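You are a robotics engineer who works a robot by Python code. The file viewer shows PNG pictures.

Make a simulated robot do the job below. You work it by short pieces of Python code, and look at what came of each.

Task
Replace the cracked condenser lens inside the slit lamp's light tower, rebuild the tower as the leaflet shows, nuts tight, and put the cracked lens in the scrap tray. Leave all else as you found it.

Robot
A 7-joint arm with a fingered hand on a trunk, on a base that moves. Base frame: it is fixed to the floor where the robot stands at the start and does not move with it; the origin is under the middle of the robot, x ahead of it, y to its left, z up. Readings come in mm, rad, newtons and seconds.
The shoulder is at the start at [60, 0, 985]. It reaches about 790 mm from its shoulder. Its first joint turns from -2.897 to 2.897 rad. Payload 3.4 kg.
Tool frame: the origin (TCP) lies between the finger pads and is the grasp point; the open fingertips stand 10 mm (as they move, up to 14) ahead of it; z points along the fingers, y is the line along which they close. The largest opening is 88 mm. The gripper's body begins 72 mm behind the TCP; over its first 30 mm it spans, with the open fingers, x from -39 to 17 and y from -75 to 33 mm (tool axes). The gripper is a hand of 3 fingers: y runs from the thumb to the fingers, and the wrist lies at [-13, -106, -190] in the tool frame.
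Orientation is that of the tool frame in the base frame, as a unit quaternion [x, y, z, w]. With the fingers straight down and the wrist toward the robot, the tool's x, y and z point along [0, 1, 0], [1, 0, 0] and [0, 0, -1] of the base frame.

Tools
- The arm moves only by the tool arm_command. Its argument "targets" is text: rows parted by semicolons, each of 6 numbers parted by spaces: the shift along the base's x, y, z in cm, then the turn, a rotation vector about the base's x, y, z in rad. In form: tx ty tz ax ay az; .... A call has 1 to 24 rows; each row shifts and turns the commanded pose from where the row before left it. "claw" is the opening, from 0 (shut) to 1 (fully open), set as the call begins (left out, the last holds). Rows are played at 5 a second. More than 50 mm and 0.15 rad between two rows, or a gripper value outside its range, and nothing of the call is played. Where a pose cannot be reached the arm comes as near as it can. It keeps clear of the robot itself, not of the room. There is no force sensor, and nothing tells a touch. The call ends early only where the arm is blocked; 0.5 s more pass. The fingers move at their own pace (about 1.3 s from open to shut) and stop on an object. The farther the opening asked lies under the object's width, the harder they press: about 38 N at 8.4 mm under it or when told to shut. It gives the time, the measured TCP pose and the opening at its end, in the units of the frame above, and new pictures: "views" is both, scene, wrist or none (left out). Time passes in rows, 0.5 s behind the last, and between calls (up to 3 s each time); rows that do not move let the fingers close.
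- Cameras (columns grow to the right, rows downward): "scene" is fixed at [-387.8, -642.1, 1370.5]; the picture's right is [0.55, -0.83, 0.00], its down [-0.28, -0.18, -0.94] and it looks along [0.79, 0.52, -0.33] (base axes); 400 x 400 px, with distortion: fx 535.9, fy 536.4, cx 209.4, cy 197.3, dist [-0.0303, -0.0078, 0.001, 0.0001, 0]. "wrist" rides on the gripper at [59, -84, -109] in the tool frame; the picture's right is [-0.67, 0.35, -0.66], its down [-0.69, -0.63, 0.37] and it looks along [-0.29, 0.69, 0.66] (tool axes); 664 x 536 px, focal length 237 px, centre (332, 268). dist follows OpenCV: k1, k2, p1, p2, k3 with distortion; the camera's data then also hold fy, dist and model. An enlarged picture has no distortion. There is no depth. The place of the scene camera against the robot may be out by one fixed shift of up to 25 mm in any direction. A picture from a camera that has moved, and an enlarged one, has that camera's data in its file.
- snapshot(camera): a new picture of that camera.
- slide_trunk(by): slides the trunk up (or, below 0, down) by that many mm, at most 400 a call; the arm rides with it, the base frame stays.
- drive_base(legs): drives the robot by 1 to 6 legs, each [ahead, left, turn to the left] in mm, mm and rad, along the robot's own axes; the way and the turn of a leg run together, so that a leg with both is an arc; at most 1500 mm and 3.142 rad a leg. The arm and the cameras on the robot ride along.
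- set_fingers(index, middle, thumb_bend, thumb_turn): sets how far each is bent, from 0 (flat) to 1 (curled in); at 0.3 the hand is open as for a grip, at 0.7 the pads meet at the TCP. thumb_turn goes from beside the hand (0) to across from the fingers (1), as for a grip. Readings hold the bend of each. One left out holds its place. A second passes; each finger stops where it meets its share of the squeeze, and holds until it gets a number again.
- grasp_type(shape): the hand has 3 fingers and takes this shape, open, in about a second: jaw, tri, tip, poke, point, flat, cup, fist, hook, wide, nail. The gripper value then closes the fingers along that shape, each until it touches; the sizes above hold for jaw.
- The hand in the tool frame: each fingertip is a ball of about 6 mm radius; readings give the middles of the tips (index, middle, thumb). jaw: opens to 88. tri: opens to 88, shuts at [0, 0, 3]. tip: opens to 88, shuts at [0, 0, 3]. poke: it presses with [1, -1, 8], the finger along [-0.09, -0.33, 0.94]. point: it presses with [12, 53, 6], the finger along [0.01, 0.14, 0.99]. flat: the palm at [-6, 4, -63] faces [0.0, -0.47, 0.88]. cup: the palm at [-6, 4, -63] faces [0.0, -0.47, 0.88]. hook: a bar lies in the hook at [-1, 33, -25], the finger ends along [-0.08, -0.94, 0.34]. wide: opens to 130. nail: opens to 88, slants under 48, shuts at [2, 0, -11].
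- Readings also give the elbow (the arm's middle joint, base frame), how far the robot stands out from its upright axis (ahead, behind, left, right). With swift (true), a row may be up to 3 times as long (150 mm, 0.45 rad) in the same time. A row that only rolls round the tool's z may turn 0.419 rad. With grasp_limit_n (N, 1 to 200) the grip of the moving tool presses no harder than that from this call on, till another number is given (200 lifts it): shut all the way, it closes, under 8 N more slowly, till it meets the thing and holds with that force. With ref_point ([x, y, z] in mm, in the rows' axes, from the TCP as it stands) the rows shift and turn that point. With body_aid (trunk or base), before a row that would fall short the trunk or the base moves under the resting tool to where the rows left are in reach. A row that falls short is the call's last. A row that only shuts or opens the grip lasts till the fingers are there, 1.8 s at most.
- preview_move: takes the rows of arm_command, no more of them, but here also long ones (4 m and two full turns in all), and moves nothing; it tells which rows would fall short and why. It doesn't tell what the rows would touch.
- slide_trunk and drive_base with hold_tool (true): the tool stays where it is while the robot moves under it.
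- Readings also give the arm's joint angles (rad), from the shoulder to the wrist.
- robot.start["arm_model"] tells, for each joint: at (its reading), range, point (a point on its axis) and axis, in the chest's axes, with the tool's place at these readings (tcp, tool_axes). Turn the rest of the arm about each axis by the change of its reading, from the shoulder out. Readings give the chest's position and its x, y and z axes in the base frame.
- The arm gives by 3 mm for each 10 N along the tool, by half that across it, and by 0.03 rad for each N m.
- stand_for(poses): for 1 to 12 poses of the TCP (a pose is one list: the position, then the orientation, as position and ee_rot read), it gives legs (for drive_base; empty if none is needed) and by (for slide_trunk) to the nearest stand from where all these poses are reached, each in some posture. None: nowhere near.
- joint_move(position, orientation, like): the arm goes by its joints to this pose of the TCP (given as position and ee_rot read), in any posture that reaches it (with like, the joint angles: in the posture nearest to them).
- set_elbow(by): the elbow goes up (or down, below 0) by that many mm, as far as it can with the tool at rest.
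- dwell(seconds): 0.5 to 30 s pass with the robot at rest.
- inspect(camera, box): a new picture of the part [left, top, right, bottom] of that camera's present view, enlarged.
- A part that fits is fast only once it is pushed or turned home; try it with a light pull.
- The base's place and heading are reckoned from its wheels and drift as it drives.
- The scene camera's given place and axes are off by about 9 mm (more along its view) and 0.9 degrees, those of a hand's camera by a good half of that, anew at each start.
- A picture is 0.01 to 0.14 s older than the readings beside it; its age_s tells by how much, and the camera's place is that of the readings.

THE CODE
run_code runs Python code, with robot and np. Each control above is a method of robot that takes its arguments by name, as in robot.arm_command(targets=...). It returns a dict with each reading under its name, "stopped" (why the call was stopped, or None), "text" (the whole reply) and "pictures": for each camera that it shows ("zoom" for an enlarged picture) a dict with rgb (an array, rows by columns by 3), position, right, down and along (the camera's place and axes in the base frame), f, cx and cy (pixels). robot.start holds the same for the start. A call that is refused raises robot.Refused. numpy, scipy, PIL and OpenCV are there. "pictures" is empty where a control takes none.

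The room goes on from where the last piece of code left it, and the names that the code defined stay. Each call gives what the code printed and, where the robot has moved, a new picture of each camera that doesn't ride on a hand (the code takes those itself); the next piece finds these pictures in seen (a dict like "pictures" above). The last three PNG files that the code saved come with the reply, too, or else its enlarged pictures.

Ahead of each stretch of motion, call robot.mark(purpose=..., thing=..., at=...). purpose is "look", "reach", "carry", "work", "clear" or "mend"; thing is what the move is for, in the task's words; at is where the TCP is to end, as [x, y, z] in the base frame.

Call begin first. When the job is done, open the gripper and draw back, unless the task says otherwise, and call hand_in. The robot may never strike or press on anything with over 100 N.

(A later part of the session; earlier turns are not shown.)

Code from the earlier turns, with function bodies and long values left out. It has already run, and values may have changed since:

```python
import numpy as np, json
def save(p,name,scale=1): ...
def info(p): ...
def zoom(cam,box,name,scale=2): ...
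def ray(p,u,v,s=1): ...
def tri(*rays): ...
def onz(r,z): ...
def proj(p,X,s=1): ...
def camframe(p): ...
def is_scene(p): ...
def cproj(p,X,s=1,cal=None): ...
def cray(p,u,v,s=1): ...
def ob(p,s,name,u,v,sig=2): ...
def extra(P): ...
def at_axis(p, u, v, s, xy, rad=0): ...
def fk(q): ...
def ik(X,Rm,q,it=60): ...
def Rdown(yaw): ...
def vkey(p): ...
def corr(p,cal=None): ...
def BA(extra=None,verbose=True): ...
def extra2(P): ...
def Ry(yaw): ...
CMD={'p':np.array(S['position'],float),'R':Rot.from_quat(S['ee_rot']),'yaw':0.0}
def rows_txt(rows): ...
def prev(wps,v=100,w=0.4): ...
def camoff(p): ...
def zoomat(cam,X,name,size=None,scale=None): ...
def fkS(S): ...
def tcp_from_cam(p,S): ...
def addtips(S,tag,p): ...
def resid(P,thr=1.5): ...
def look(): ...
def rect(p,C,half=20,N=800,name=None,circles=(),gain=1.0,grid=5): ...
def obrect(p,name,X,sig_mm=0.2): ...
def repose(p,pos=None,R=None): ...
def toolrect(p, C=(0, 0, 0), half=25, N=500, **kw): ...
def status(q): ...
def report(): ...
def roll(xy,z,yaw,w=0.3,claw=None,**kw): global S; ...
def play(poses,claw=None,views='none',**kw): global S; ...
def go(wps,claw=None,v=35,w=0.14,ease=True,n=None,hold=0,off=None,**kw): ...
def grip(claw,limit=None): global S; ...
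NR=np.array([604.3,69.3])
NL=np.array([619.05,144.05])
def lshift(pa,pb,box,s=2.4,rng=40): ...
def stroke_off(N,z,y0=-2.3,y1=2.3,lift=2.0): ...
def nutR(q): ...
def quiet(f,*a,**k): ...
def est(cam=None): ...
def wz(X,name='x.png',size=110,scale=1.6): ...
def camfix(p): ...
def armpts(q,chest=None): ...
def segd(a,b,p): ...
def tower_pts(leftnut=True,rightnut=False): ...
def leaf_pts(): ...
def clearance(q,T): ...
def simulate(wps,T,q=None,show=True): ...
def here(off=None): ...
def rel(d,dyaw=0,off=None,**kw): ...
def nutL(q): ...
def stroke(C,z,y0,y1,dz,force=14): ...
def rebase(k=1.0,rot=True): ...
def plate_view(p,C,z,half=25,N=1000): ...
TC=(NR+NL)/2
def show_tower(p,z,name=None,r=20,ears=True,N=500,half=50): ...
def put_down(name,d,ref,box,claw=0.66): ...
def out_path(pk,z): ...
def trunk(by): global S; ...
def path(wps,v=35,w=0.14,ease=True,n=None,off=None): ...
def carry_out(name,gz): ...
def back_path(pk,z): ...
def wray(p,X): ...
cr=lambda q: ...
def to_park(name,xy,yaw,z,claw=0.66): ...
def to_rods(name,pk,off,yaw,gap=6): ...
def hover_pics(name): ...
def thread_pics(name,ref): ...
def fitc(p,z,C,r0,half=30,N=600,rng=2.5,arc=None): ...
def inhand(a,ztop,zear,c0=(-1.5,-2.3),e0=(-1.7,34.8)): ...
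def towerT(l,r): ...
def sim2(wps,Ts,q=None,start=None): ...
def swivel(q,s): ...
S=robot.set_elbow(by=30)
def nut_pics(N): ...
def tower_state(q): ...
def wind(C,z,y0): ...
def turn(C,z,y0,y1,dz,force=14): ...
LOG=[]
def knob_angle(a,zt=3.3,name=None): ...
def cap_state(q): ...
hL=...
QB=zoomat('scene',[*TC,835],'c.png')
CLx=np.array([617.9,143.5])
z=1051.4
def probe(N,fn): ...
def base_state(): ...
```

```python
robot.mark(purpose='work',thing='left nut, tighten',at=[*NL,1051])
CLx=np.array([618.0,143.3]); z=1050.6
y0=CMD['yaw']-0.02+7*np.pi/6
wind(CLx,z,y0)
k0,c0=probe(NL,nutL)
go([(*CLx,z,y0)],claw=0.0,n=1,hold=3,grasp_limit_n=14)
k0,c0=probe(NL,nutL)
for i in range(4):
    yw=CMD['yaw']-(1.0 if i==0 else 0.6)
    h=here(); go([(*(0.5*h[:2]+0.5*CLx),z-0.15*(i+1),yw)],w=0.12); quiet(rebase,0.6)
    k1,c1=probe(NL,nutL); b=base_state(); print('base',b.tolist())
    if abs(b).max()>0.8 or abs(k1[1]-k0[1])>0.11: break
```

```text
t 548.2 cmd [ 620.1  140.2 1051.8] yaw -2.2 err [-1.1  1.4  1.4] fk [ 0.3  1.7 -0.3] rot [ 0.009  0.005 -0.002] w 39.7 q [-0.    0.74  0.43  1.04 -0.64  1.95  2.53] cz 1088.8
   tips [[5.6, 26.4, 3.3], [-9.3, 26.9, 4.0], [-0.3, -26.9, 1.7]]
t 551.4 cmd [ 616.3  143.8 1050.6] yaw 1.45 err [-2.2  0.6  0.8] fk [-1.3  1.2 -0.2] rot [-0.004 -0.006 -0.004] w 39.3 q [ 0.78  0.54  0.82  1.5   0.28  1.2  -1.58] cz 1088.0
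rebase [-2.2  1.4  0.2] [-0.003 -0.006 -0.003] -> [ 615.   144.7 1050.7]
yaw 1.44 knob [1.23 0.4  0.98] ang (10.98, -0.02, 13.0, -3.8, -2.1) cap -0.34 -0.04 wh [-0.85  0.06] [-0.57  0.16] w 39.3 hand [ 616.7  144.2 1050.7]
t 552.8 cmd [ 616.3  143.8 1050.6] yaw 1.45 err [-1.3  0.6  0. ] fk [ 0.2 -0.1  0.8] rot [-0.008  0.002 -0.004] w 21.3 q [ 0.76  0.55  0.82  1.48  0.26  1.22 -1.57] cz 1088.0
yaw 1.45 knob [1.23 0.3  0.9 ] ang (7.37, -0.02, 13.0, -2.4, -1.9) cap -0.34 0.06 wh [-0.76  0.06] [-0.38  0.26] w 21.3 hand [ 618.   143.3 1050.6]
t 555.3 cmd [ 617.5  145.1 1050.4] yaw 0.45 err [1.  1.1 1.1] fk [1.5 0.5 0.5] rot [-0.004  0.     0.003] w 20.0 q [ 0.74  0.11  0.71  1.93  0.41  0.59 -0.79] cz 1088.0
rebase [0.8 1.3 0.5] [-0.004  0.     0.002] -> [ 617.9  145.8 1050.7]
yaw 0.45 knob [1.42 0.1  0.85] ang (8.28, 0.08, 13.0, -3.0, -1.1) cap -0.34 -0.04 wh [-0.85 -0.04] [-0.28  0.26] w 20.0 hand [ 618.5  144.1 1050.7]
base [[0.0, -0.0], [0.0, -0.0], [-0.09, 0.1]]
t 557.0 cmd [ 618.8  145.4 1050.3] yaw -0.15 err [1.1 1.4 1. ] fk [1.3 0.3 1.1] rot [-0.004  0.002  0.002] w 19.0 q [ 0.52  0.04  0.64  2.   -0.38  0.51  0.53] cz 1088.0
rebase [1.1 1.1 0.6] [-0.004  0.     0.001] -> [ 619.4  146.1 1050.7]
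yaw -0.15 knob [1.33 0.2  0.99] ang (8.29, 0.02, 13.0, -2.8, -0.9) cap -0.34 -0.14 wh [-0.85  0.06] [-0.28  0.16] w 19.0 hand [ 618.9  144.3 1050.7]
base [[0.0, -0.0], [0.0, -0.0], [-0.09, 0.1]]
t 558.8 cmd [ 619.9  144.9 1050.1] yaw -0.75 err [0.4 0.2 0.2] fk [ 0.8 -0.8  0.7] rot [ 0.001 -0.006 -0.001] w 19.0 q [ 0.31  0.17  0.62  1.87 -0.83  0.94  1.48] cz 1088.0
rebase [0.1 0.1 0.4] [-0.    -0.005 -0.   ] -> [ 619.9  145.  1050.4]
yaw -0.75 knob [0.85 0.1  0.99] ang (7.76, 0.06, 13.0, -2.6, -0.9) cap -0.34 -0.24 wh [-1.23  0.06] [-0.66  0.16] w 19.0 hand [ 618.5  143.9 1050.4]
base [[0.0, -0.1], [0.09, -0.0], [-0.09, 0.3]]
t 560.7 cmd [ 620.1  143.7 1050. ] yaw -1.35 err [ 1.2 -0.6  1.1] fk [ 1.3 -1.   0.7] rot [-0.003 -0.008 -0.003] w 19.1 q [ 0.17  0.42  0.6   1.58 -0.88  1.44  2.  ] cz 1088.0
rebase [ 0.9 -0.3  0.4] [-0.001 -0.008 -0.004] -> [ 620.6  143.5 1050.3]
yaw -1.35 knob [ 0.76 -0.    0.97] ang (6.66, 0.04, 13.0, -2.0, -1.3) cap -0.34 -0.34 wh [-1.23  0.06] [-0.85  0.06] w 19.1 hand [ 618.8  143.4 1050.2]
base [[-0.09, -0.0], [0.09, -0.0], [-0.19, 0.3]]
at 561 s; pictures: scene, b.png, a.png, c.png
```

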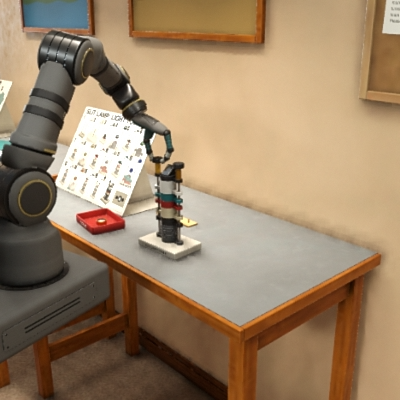

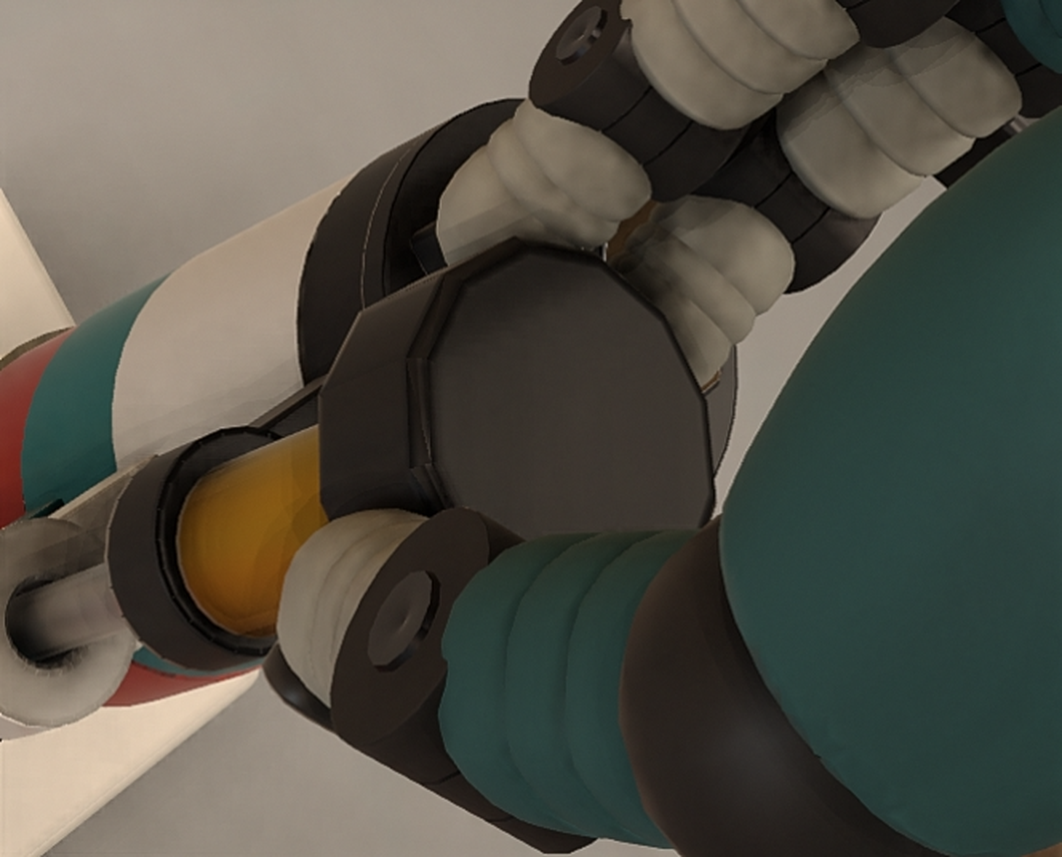

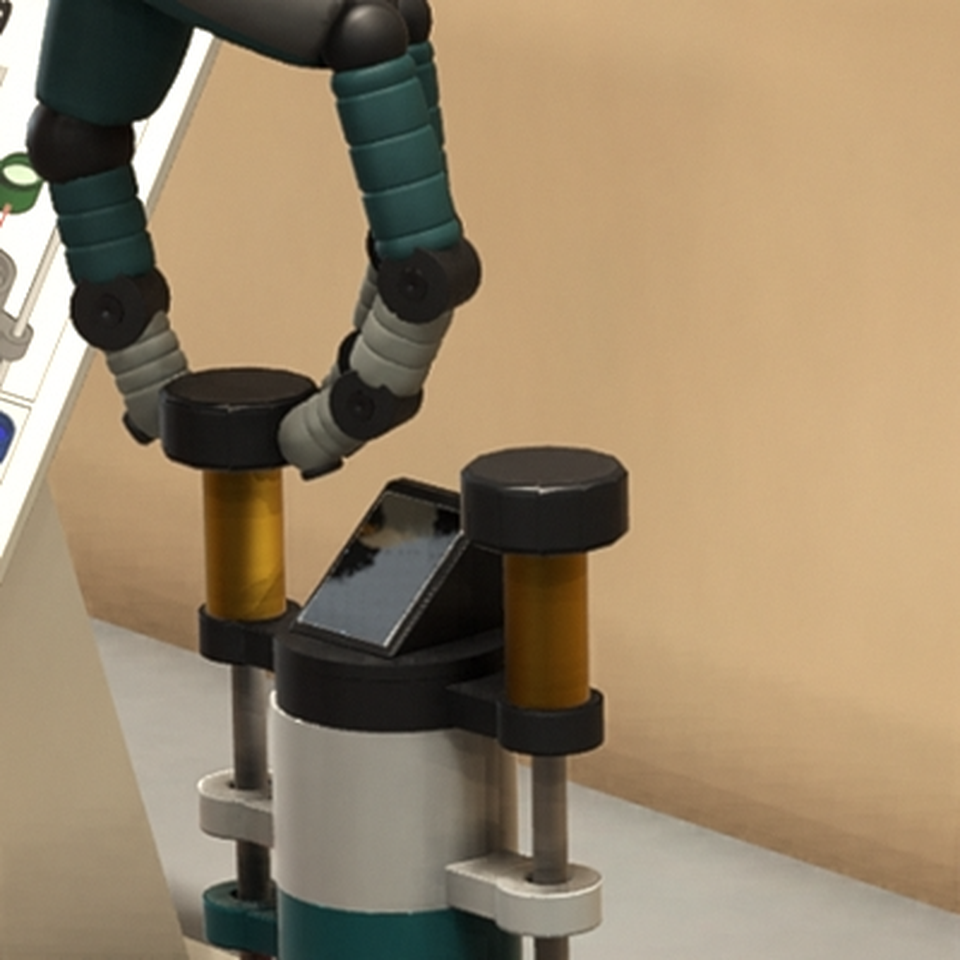

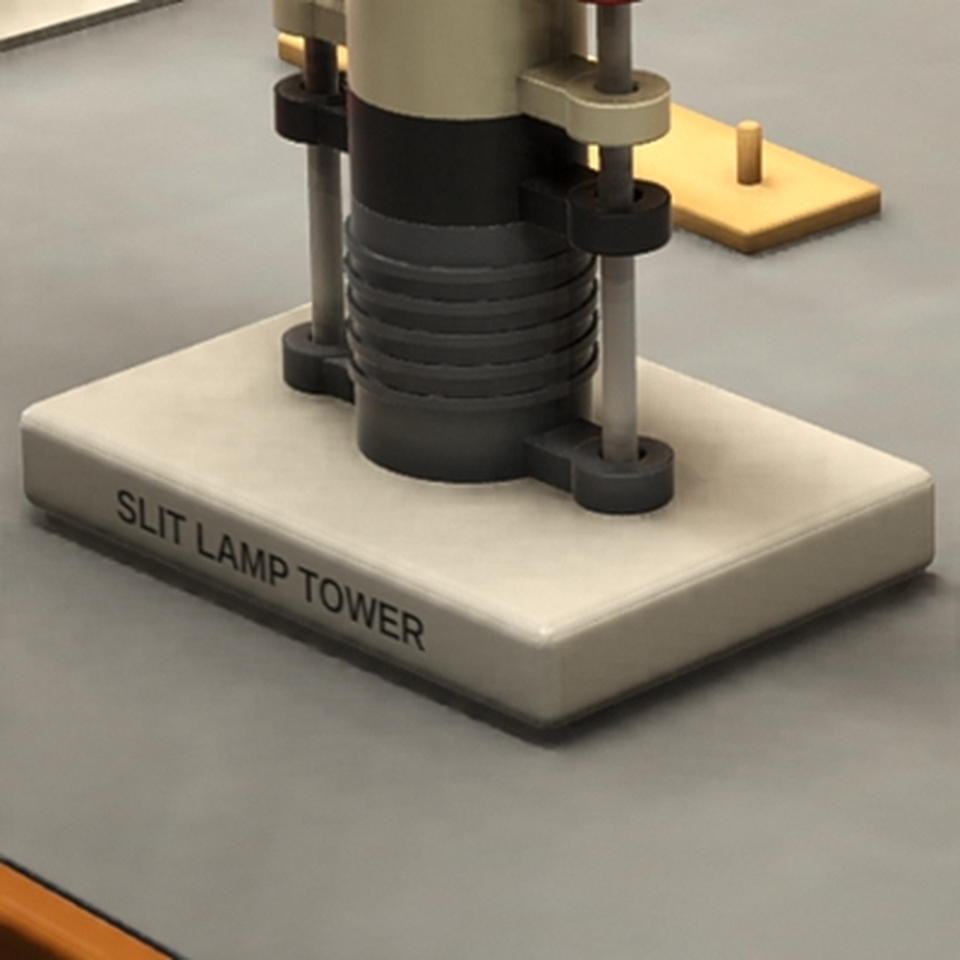

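```python
for yw,c_ in((-1.78,(619.1,142.6)),(-2.2,(619.0,142.2))):
    h=here(); go([(*c_,h[2]-0.15,yw)],w=0.11); quiet(rebase,0.6)
    k1,c1=probe(NL,nutL); b=base_state(); print('base',b.tolist())
    if abs(b).max()>0.8 or abs(k1[1]-0.04)>0.11: break
```

```text
t 562.2 cmd [ 620.8  141.9 1050.1] yaw -1.78 err [ 0.1 -0.5  0.5] fk [ 0.6 -2.2  1.8] rot [ 0.007 -0.007 -0.003] w 19.3 q [ 0.06  0.58  0.52  1.32 -0.78  1.72  2.27] cz 1089.7
rebase [-0.2 -1.1  0.8] [ 0.005 -0.006 -0.003] -> [ 620.7  141.3 1050.6]
yaw -1.78 knob [ 0.95 -2.77  0.88] ang (6.37, 0.08, 13.0, -3.2, -1.9) cap -0.34 -0.34 wh [-1.33  0.06] [-0.85  0.06] w 19.3 hand [ 619.   141.9 1050.6]
base [[-0.09, -0.0], [0.09, -0.0], [-0.09, 0.3]]
t 564.0 cmd [ 620.3  140.9 1050.4] yaw -2.2 err [-0.3 -0.6 -1.2] fk [ 0.2 -2.   1.1] rot [ 0.003 -0.005 -0.001] w 19.3 q [ 0.    0.74  0.44  1.05 -0.65  1.94  2.54] cz 1089.7
rebase [-0.6 -1.   0.2] [ 0.002 -0.005 -0.002] -> [ 619.9  140.3 1050.5]
yaw -2.20 knob [15.17  8.3   0.78] ang (6.23, 0.1, 12.4, -3.8, -1.3) cap -0.34 -0.43 wh [-1.04  0.06] [-0.47  0.06] w 19.3 hand [ 618.7  141.6 1050.5]
base [[-0.09, -0.0], [0.0, -0.0], [-0.09, -0.0]]
at 564 s; pictures: scene, b.png, a.png, c.png
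```

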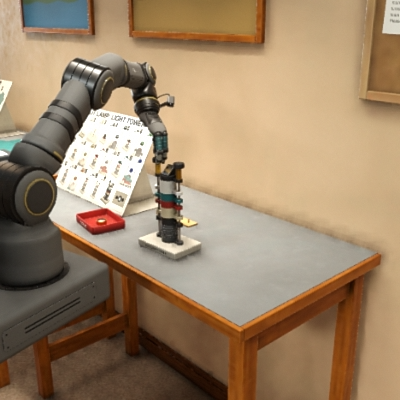

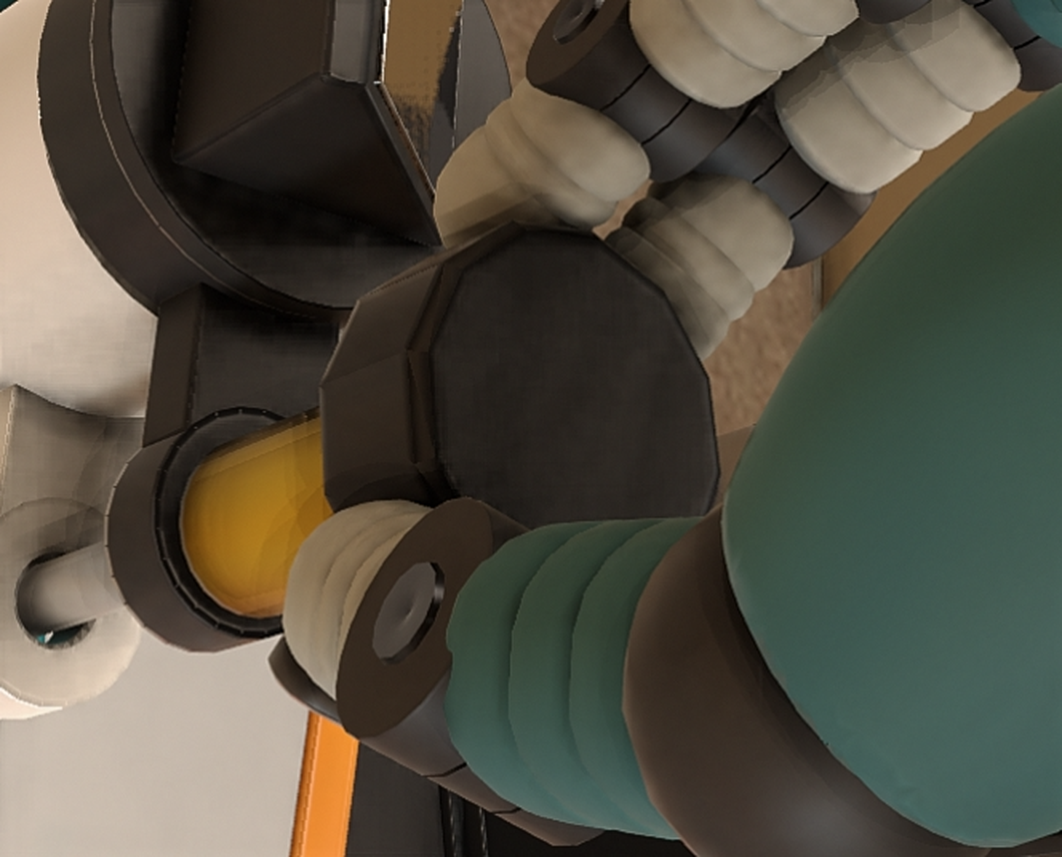

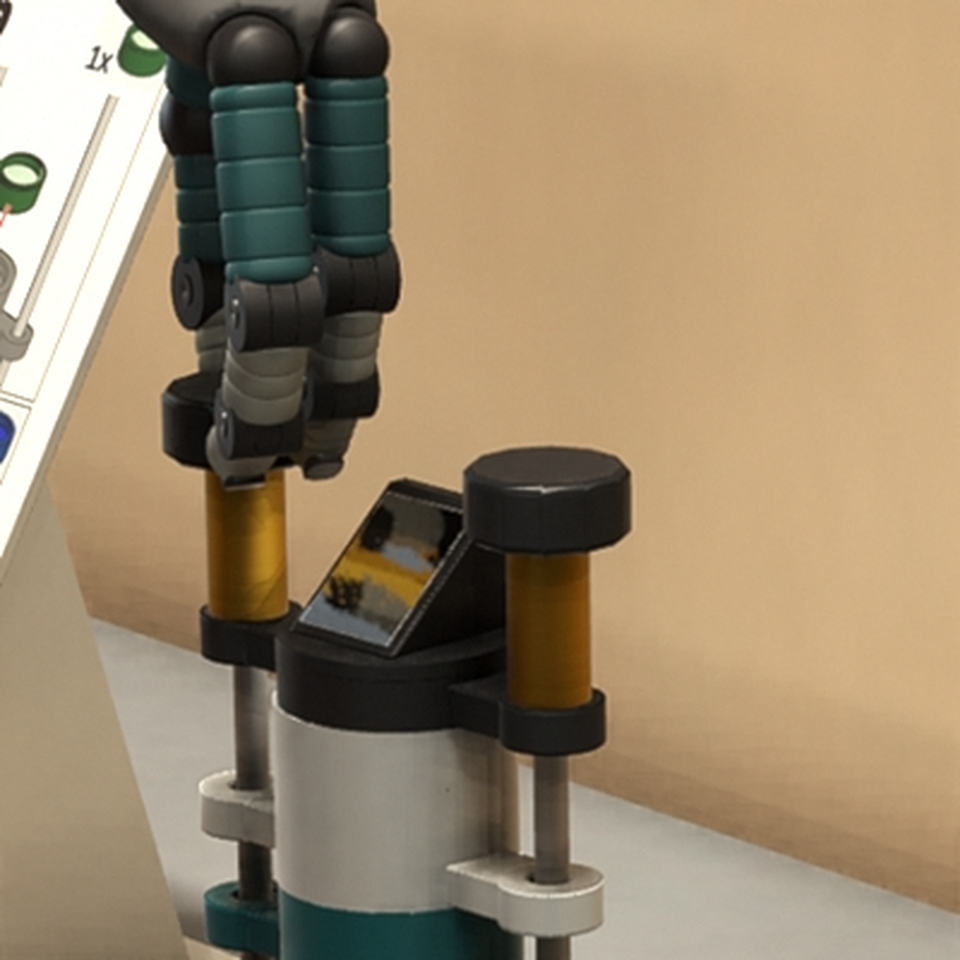

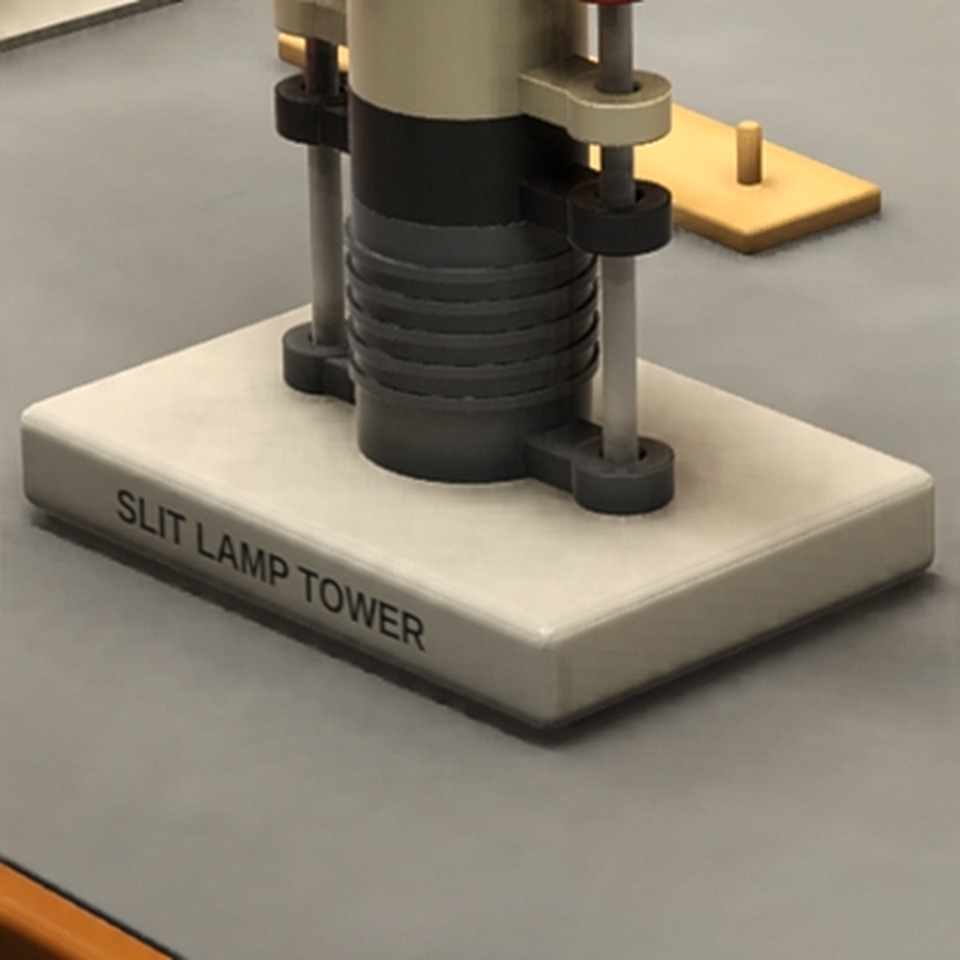

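```python
robot.mark(purpose='reach',thing='right nut',at=[*NR,1051])
grip(0.47)
h=here(); CRx=np.array([604.2,68.9]); z=1050.8
wp=[(h[0],h[1],1069,-1.95,8),(*(0.5*(CLx+CRx)),1073,-1.55,16),(*CRx,1069,-1.15,16)]
go(wp,w=0.145); rebase(0.7)
go([(*CRx,z+0.5,-0.7)],v=6,w=0.145)
roll(CRx,z,1.87,w=0.3); rebase(0.6)
k0,c0=probe(NR,nutR); q=zoomat('scene',[605,85,1050],'a.png'); print('L',nutL(q))
```

```text
t 565.3 cmd [ 619.9  140.3 1050.5] yaw -2.2 err [-1.2  3.5  0.2] fk [-1.6  0.5 -2. ] rot [0.005 0.003 0.   ] w 39.8 q [ 0.    0.74  0.44  1.05 -0.64  1.94  2.54] cz 1088.0
   tips [[5.1, 27.1, 3.3], [-8.8, 25.4, 2.5], [-0.1, -27.9, 2.8]]
t 567.7 cmd [ 606.    69.4 1069. ] yaw -1.15 err [-1.2  2.5 -2.6] fk [-1.8  0.9 -2.1] rot [-0.006  0.009  0.   ] w 39.8 q [ 0.36  0.18  0.55  1.79 -0.81  1.16  1.64] cz 1088.2
rebase [-2.1  2.1 -2.3] [-0.007  0.01  -0.   ] -> [ 604.5   70.8 1067.4]
t 569.7 cmd [ 605.6   70.1 1051.3] yaw -0.7 err [-0.3  1.1  1.1] fk [0.3 0.  0.1] rot [-0.004  0.003 -0.002] w 39.8 q [ 0.46  0.05  0.52  1.98 -0.7   0.74  1.19] cz 1088.2
t 572.1 cmd [ 602.4   68.7 1050.8] yaw 1.87 err [0.9 1.1 0.1] fk [ 0.   0.8 -0.6] rot [-0.002 -0.002  0.006] w 39.8 q [ 0.61  0.67  0.51  1.19  0.26  1.65 -2.04] cz 1088.7
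rebase [ 0.3  1.4 -0.2] [-0.001 -0.002  0.006] -> [ 602.6   69.5 1050.7]
yaw 1.87 knob [3.41 0.59 0.99] ang (5.93, -0.0, 13.0, -0.6, -1.7) cap -0.34 -0.43 wh [-0.95 -0.04] [-0.38 -0.04] w 39.8 hand [ 604.4   69.8 1050.7]
L [ 1.23 -0.1   0.98]
at 572 s; pictures: scene, b.png, a.png
```

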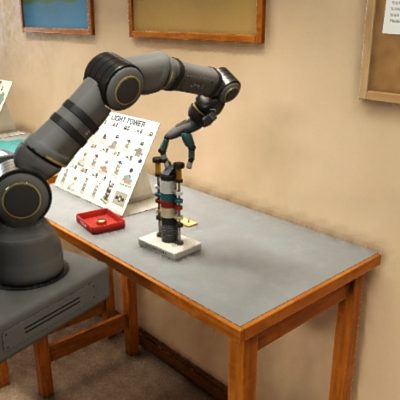

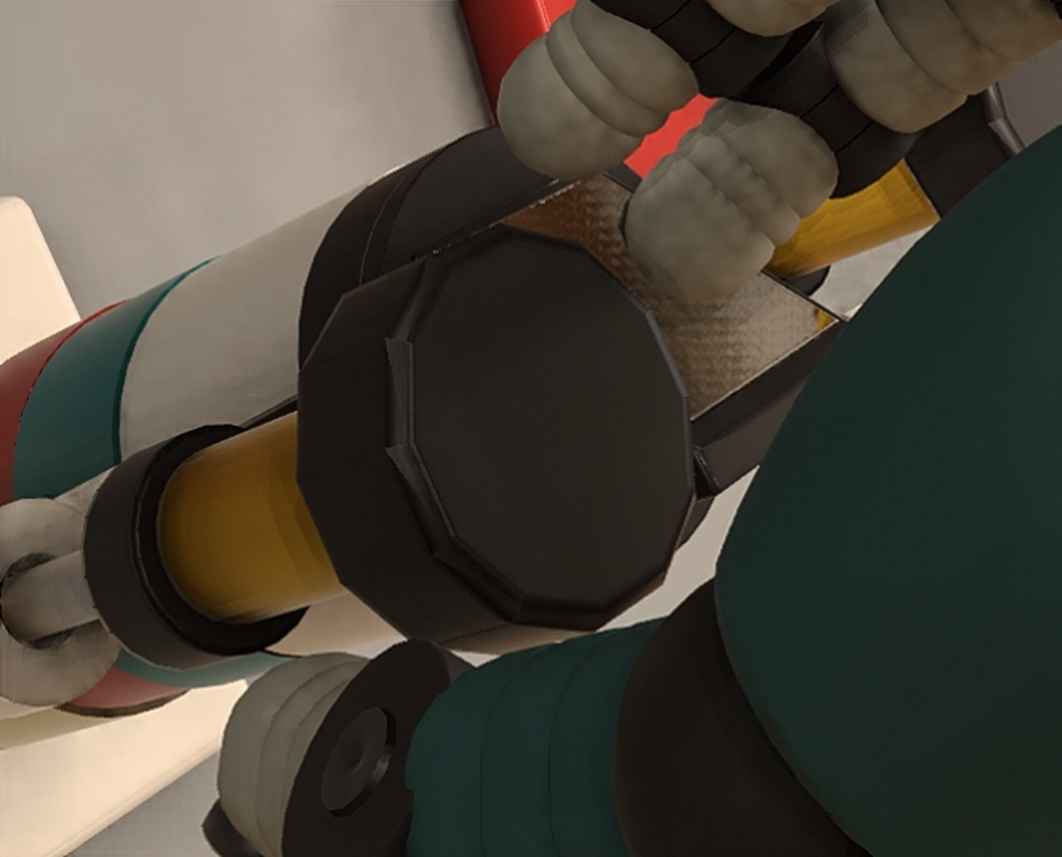

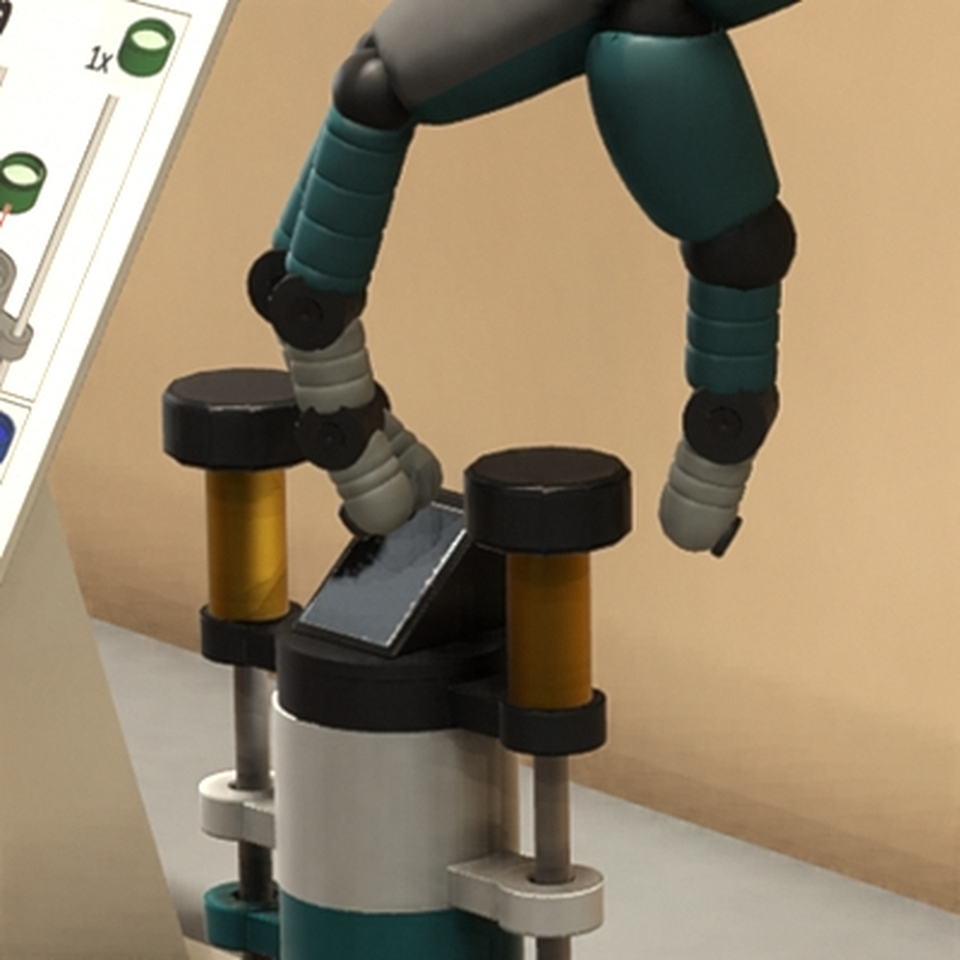

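```python
robot.mark(purpose='work',thing='right nut, tighten',at=[*NR,1050.5])
CRx=np.array([603.9,68.5]); z=1050.6
go([(*CRx,z,1.87)],claw=0.0,n=1,hold=3,grasp_limit_n=14)
k0,c0=probe(NR,nutR); print(base_state().tolist())
for i in range(5):
    yw=CMD['yaw']-(1.2 if i==0 else 0.6)
    h=here(); go([(*(0.5*h[:2]+0.5*(CRx+[0.3,0.3])),z-0.12*(i+1),yw)],w=0.12); quiet(rebase,0.6)
    k1,c1=probe(NR,nutR); b=base_state(); print('base',b.tolist())
    if abs(b).max()>0.8 or abs(k1[1]-k0[1])>0.15: break
```

```text
t 574.1 cmd [ 602.1   68.3 1050.6] yaw 1.87 err [ 1.  -1.1  1. ] fk [-0.5 -0.5  0.4] rot [-0.     0.002 -0.002] w 22.1 q [ 0.61  0.66  0.51  1.2   0.26  1.64 -2.04] cz 1088.7
yaw 1.87 knob [3.41 0.69 0.99] ang (6.16, -0.0, 13.0, -1.8, -0.5) cap -0.24 -0.43 wh [-1.04  0.06] [-0.38 -0.04] w 22.1 hand [ 603.9   68.5 1050.6]
[[-0.09, -0.0], [0.0, -0.0], [0.0, 0.1]]
t 576.8 cmd [ 603.2   70.2 1050.5] yaw 0.67 err [-0.5  0.3 -0.3] fk [ 0.8 -0.   0.9] rot [0.004 0.005 0.   ] w 20.0 q [ 0.7   0.17  0.41  1.85  0.63  0.86 -1.34] cz 1088.7
rebase [-0.4  0.5  0.4] [0.003 0.004 0.001] -> [ 602.9   70.5 1050.7]
yaw 0.67 knob [ 3.13 -2.17  0.81] ang (10.19, 0.08, 13.0, -2.2, -1.1) cap -0.53 -0.43 wh [-0.95 -0.04] [-0.38 -0.04] w 20.0 hand [ 603.8   68.9 1050.7]
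base [[0.0, -0.0], [0.0, -0.0], [-0.09, 0.2]]
t 579.1 cmd [ 604.2   70.7 1050.4] yaw 0.07 err [0.2 1.3 1.4] fk [ 1.3 -0.2  0.8] rot [ 0.     0.    -0.001] w 19.5 q [ 0.59  0.    0.4   2.04  0.33  0.5  -0.5 ] cz 1088.7
rebase [0.2 1.1 0.9] [-0.002  0.    -0.001] -> [ 604.3   71.3 1050.9]
yaw 0.07 knob [3.41 0.4  0.97] ang (9.66, 0.12, 13.0, -2.8, -0.7) cap -0.53 -0.43 wh [-0.66 -0.14] [-0.38 -0.04] w 19.5 hand [ 604.1   69.5 1050.9]
base [[0.0, -0.0], [0.09, -0.0], [-0.09, 0.1]]
t 580.9 cmd [ 605.3   70.5 1050.2] yaw -0.53 err [ 0.4 -0.4  1.4] fk [ 1.9 -1.2  0.8] rot [-0.001 -0.005  0.004] w 19.5 q [ 0.52  0.01  0.51  2.03 -0.57  0.6   0.92] cz 1088.7
rebase [ 0.7 -0.3  0.5] [-0.002 -0.005  0.004] -> [ 605.7   70.4 1050.5]
yaw -0.53 knob [3.41 0.2  0.99] ang (9.29, 0.08, 13.0, -2.2, -0.9) cap -0.63 -0.34 wh [-0.66 -0.14] [-0.38 -0.04] w 19.5 hand [ 604.6   69.  1050.5]
base [[0.0, -0.0], [0.19, -0.0], [-0.09, 0.1]]
t 582.6 cmd [ 606.1   69.4 1050.1] yaw -1.13 err [1.4 0.3 0.4] fk [-0.4 -0.5 -0.3] rot [ 0.003 -0.003 -0.002] w 19.5 q [ 0.36  0.19  0.53  1.84 -0.83  1.09  1.66] cz 1087.9
rebase [ 0.   0.5 -0.4] [ 0.002 -0.003 -0.002] -> [ 606.2   69.7 1049.9]
yaw -1.13 knob [3.41 0.2  0.99] ang (8.73, 0.12, 13.0, -2.4, -0.9) cap -0.63 -0.34 wh [-0.76 -0.24] [-0.38 -0.04] w 19.5 hand [ 604.4   69.2 1049.9]
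base [[0.0, -0.1], [0.09, -0.0], [-0.09, 0.1]]
t 584.5 cmd [ 606.    68.4 1050. ] yaw -1.73 err [ 0.9 -0.9  0.1] fk [ 0.2 -0.8 -0.4] rot [ 0.     0.    -0.004] w 20.5 q [ 0.24  0.44  0.5   1.52 -0.79  1.55  2.12] cz 1087.5
rebase [ 0.3 -0.6 -0.3] [ 0.001  0.001 -0.004] -> [ 606.2   68.1 1049.8]
yaw -1.73 knob [ 3.51 -2.47  0.85] ang (7.24, 0.24, 13.0, -2.4, -1.1) cap -0.73 -0.43 wh [-0.66 -0.34] [-0.38 -0.04] w 20.5 hand [ 604.5   68.7 1049.8]
base [[0.0, -0.0], [0.0, -0.0], [-0.09, 0.2]]
at 585 s; pictures: scene, b.png, a.png, c.png
```

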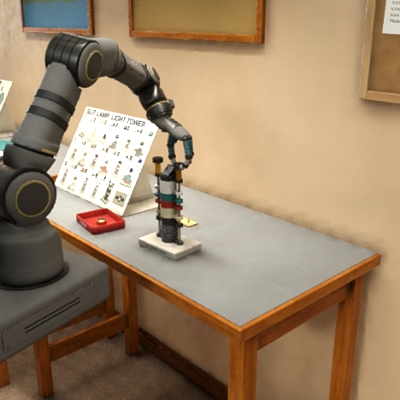

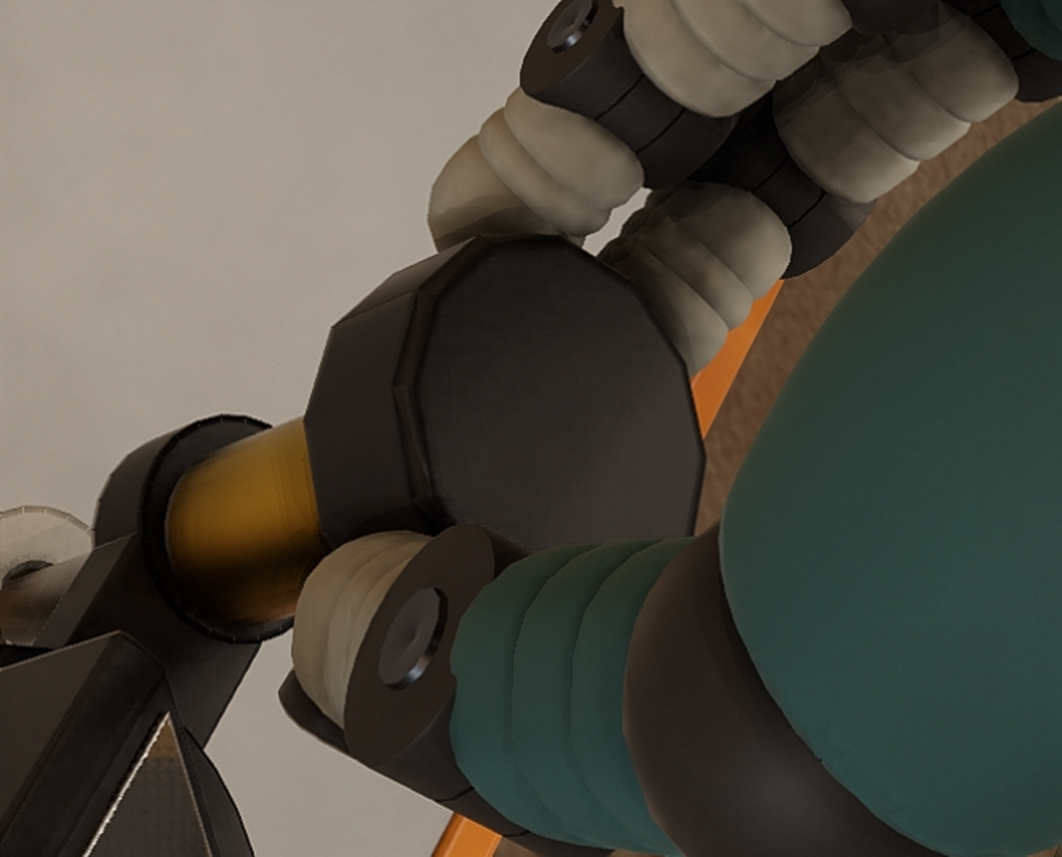

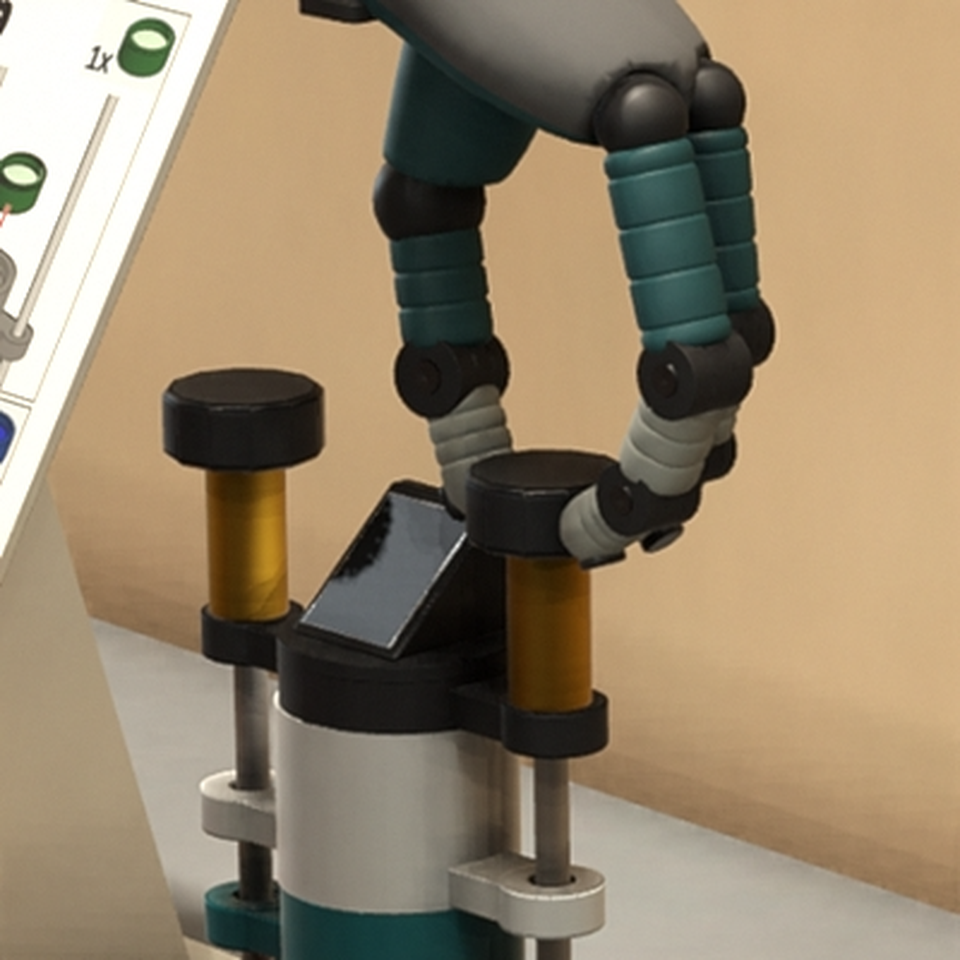

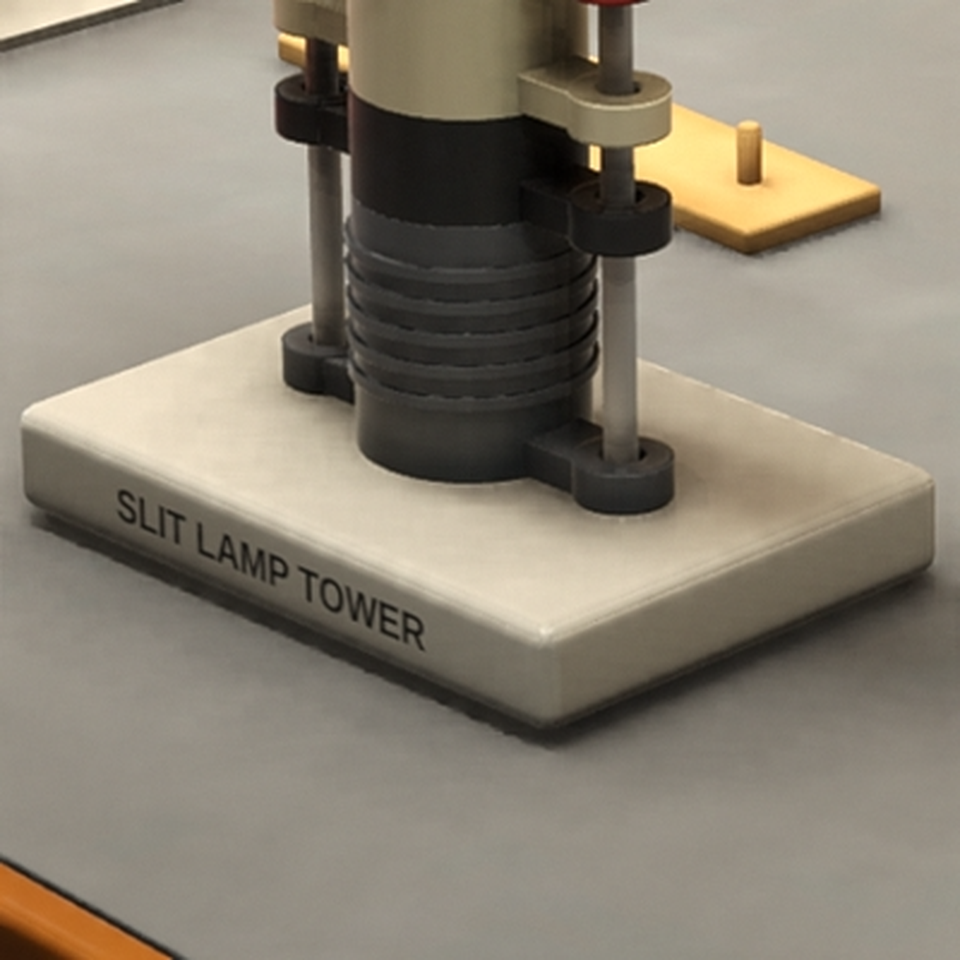

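```python
robot.mark(purpose='reach',thing='left nut',at=[*NL,1050.5])
grip(0.47)
h=here(); CLx=np.array([618.2,143.7]); z=1050.4
wp=[(h[0],h[1],1070,-1.45,8),(*(0.5*(CLx+CRx)),1074,-1.05,16),(*CLx,1070,-0.65,16)]
go(wp,w=0.145); rebase(0.7)
go([(*CLx,z+0.5,-0.15)],v=6,w=0.145)
roll(CLx,z,1.04,w=0.3); rebase(0.6)
k0,c0=probe(NL,nutL); q=zoomat('scene',[605,85,1050],'a.png'); print('R',nutR(q))
```

```text
t 586.6 cmd [ 606.2   68.1 1049.8] yaw -1.73 err [-0.3 -1.2 -0.5] fk [-1.9 -1.2 -1.9] rot [ 0.     0.004 -0.002] w 40.7 q [ 0.24  0.44  0.49  1.52 -0.79  1.55  2.12] cz 1087.5
   tips [[4.9, 25.8, 3.0], [-9.4, 25.6, 2.7], [0.3, -27.7, 3.6]]
t 589.0 cmd [ 619.5  145.  1070. ] yaw -0.65 err [-3.1 -1.7 -0.6] fk [-3.6 -1.4 -2. ] rot [-0.007  0.005  0.001] w 40.8 q [ 0.34  0.11  0.62  1.87 -0.75  0.9   1.3 ] cz 1087.5
rebase [-3.4 -1.1 -1.4] [-0.008  0.005 -0.   ] -> [ 617.1  144.2 1069. ]
t 590.5 cmd [ 618.8  145.4 1050.9] yaw -0.15 err [1.2 0.4 0.9] fk [ 0.7 -0.6 -0.5] rot [0.    0.003 0.001] w 40.8 q [ 0.48  0.05  0.59  1.99 -0.37  0.52  0.52] cz 1087.6
t 592.2 cmd [ 616.8  144.9 1050.4] yaw 1.04 err [ 2.3 -0.8  0.7] fk [ 0.6 -0.8 -0.5] rot [-0.003  0.003  0.001] w 40.8 q [ 0.84  0.37  0.81  1.69  0.39  0.94 -1.33] cz 1087.9
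rebase [ 0.7 -0.4 -0. ] [-0.003  0.001  0.   ] -> [ 617.2  144.6 1050.4]
yaw 1.04 knob [ 1.42 -3.16  0.79] ang (11.0, -0.06, 12.7, 0.0, -2.3) cap -0.73 -0.43 wh [-0.66 -0.43] [-0.38 -0.14] w 40.8 hand [ 618.6  143.4 1050.4]
R [3.41 0.1  0.99]
at 592 s; pictures: scene, b.png, a.png
```

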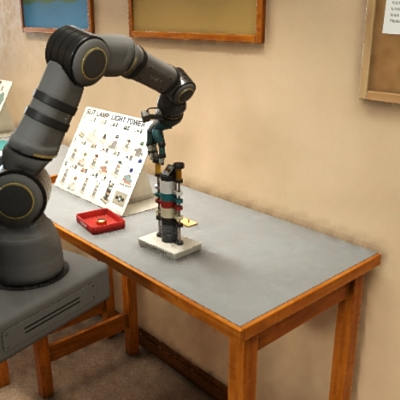

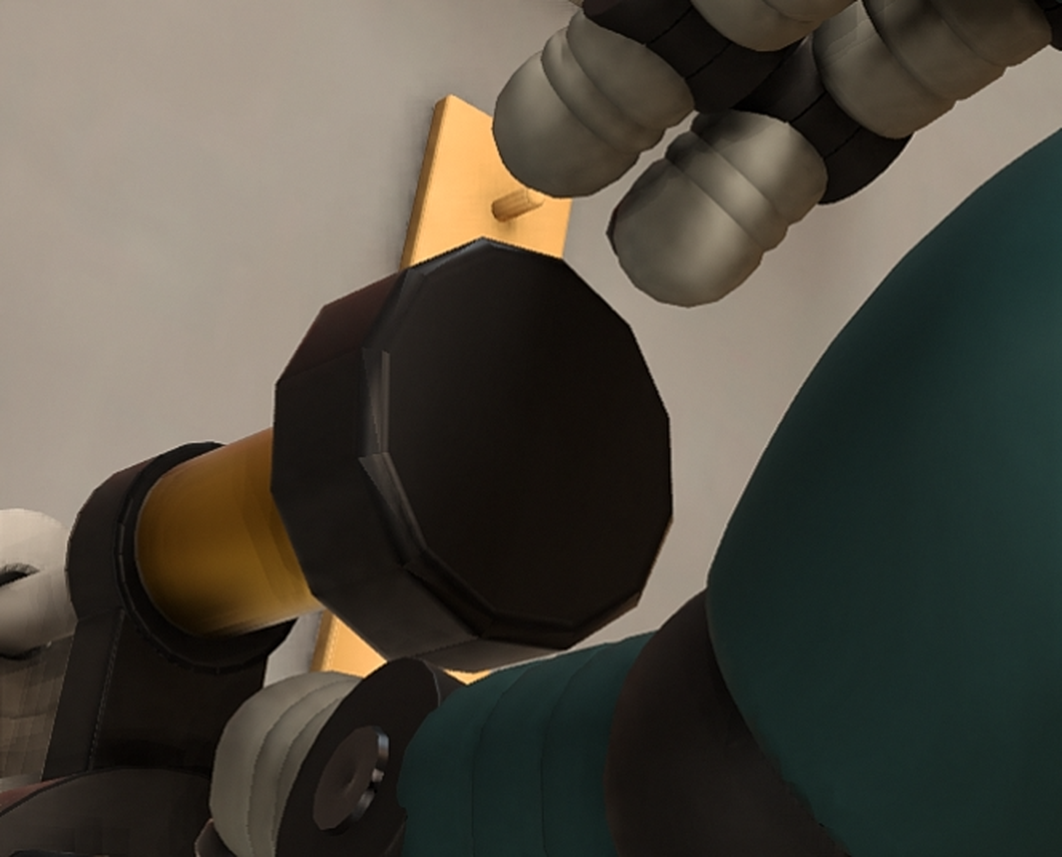

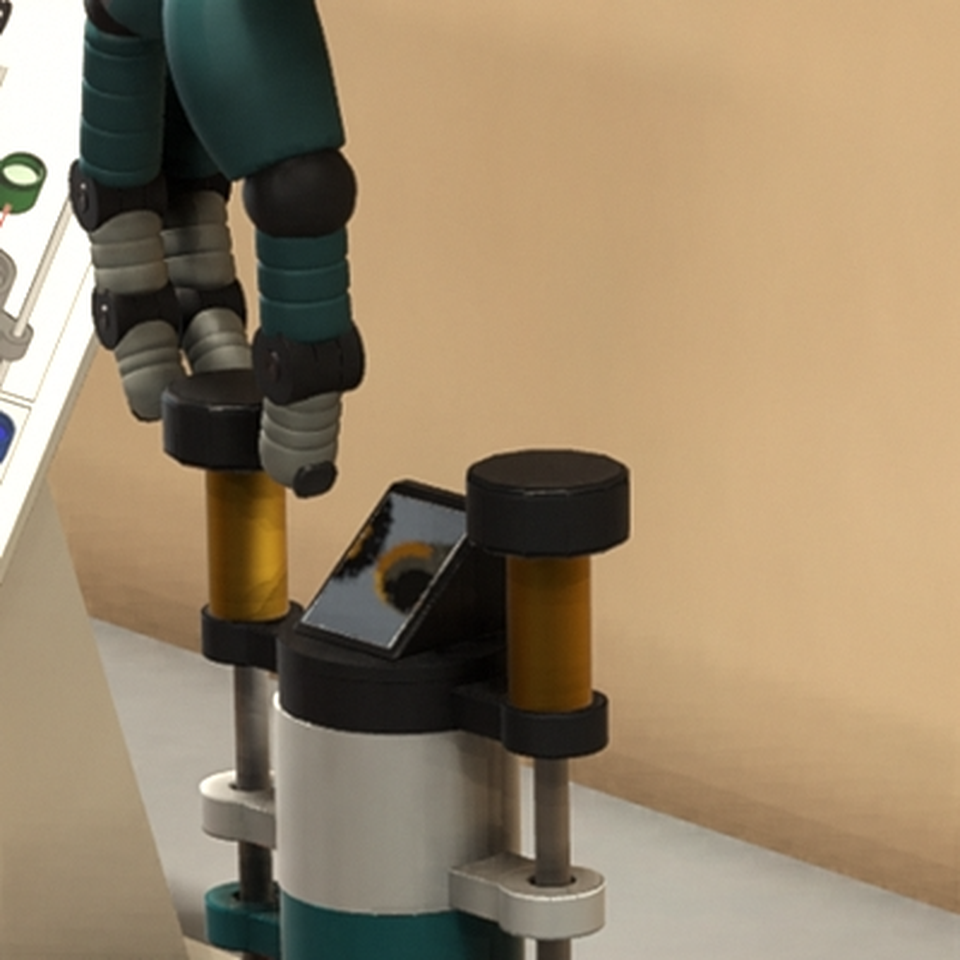

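```python
robot.mark(purpose='work',thing='left nut, tighten',at=[*NL,1050])
h=here(); c_=h[:2]+[-1.5,-0.2]; z=1050.0
go([(*c_,z,CMD['yaw']-0.06)],claw=0.0,n=1,hold=3,grasp_limit_n=20); quiet(rebase,0.6)
k0,c0=probe(NL,nutL); print(base_state().tolist())
for i in range(3):
    yw=CMD['yaw']-0.6
    h=here(); go([(*(0.6*h[:2]+0.4*np.array([618.3,143.9])),z-0.1*(i+1),yw)],w=0.12); quiet(rebase,0.6)
    k1,c1=probe(NL,nutL); b=base_state(); print('base',b.tolist())
    if abs(b).max()>0.7 or abs(k1[1]-k0[1])>0.19: break
```

```text
t 593.5 cmd [ 615.8  144.5 1050. ] yaw 0.98 err [ 1.3 -0.5  0.7] fk [ 2.2 -1.  -0.3] rot [ 0.004  0.007 -0.002] w 21.6 q [ 0.85  0.34  0.81  1.73  0.41  0.9  -1.3 ] cz 1087.7
rebase [ 1.4 -0.3  0.1] [ 0.004  0.006 -0.002] -> [ 616.6  144.3 1050.1]
yaw 0.98 knob [ 1.42 -3.75  0.91] ang (9.68, 0.04, 13.0, -1.8, -0.5) cap -0.73 -0.43 wh [-0.66 -0.34] [-0.38 -0.04] w 21.6 hand [ 618.  143. 1050.]
[[0.0, -0.0], [0.0, -0.0], [-0.09, 0.2]]
t 595.5 cmd [ 617.7  145.2 1049.9] yaw 0.38 err [-0.1  0.8  0.7] fk [0.9 1.9 0.5] rot [0.004 0.002 0.003] w 19.1 q [ 0.74  0.1   0.72  1.95  0.37  0.55 -0.69] cz 1088.5
rebase [-0.3  1.6  0.5] [0.002 0.002 0.003] -> [ 617.5  146.1 1050.2]
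yaw 0.38 knob [ 1.52 -0.4   0.8 ] ang (8.91, 0.14, 13.0, -3.0, -0.7) cap -0.73 -0.43 wh [-0.66 -0.34] [-0.38 -0.04] w 19.1 hand [ 617.9  144.4 1050.2]
base [[0.0, -0.0], [0.09, -0.0], [-0.09, 0.1]]
t 597.4 cmd [ 618.8  145.9 1049.8] yaw -0.22 err [ 0.3 -0.9 -0.6] fk [ 1.2 -0.6  0.2] rot [-0.006 -0.005  0.001] w 18.4 q [ 0.5   0.05  0.64  2.   -0.48  0.54  0.7 ] cz 1088.5
rebase [ 0.5 -0.3  0. ] [-0.006 -0.004  0.   ] -> [ 619.   145.7 1049.8]
yaw -0.22 knob [ 1.23 -0.2   0.99] ang (9.27, 0.22, 13.0, -2.2, -0.5) cap -0.73 -0.53 wh [-0.66 -0.34] [-0.38 -0.04] w 18.4 hand [ 618.4  144.  1049.8]
base [[0.0, -0.0], [0.09, -0.0], [-0.09, 0.1]]
t 599.1 cmd [ 619.9  145.  1049.7] yaw -0.82 err [-0.3 -0.5  0.9] fk [ 1.4 -0.2  0. ] rot [ 0.003 -0.003 -0.   ] w 18.4 q [ 0.29  0.2   0.61  1.84 -0.85  1.    1.55] cz 1088.5
rebase [0.5 0.  0.2] [ 0.002 -0.003 -0.001] -> [ 620.1  145.  1049.8]
yaw -0.82 knob [ 1.23 -0.3   0.99] ang (8.18, 0.18, 13.0, -2.2, -0.7) cap -0.73 -0.53 wh [-0.66 -0.24] [-0.38 -0.14] w 18.4 hand [ 618.6  144.  1049.8]
base [[0.0, -0.0], [0.09, -0.0], [-0.09, 0.1]]
at 599 s; pictures: scene, b.png, a.png, c.png
```

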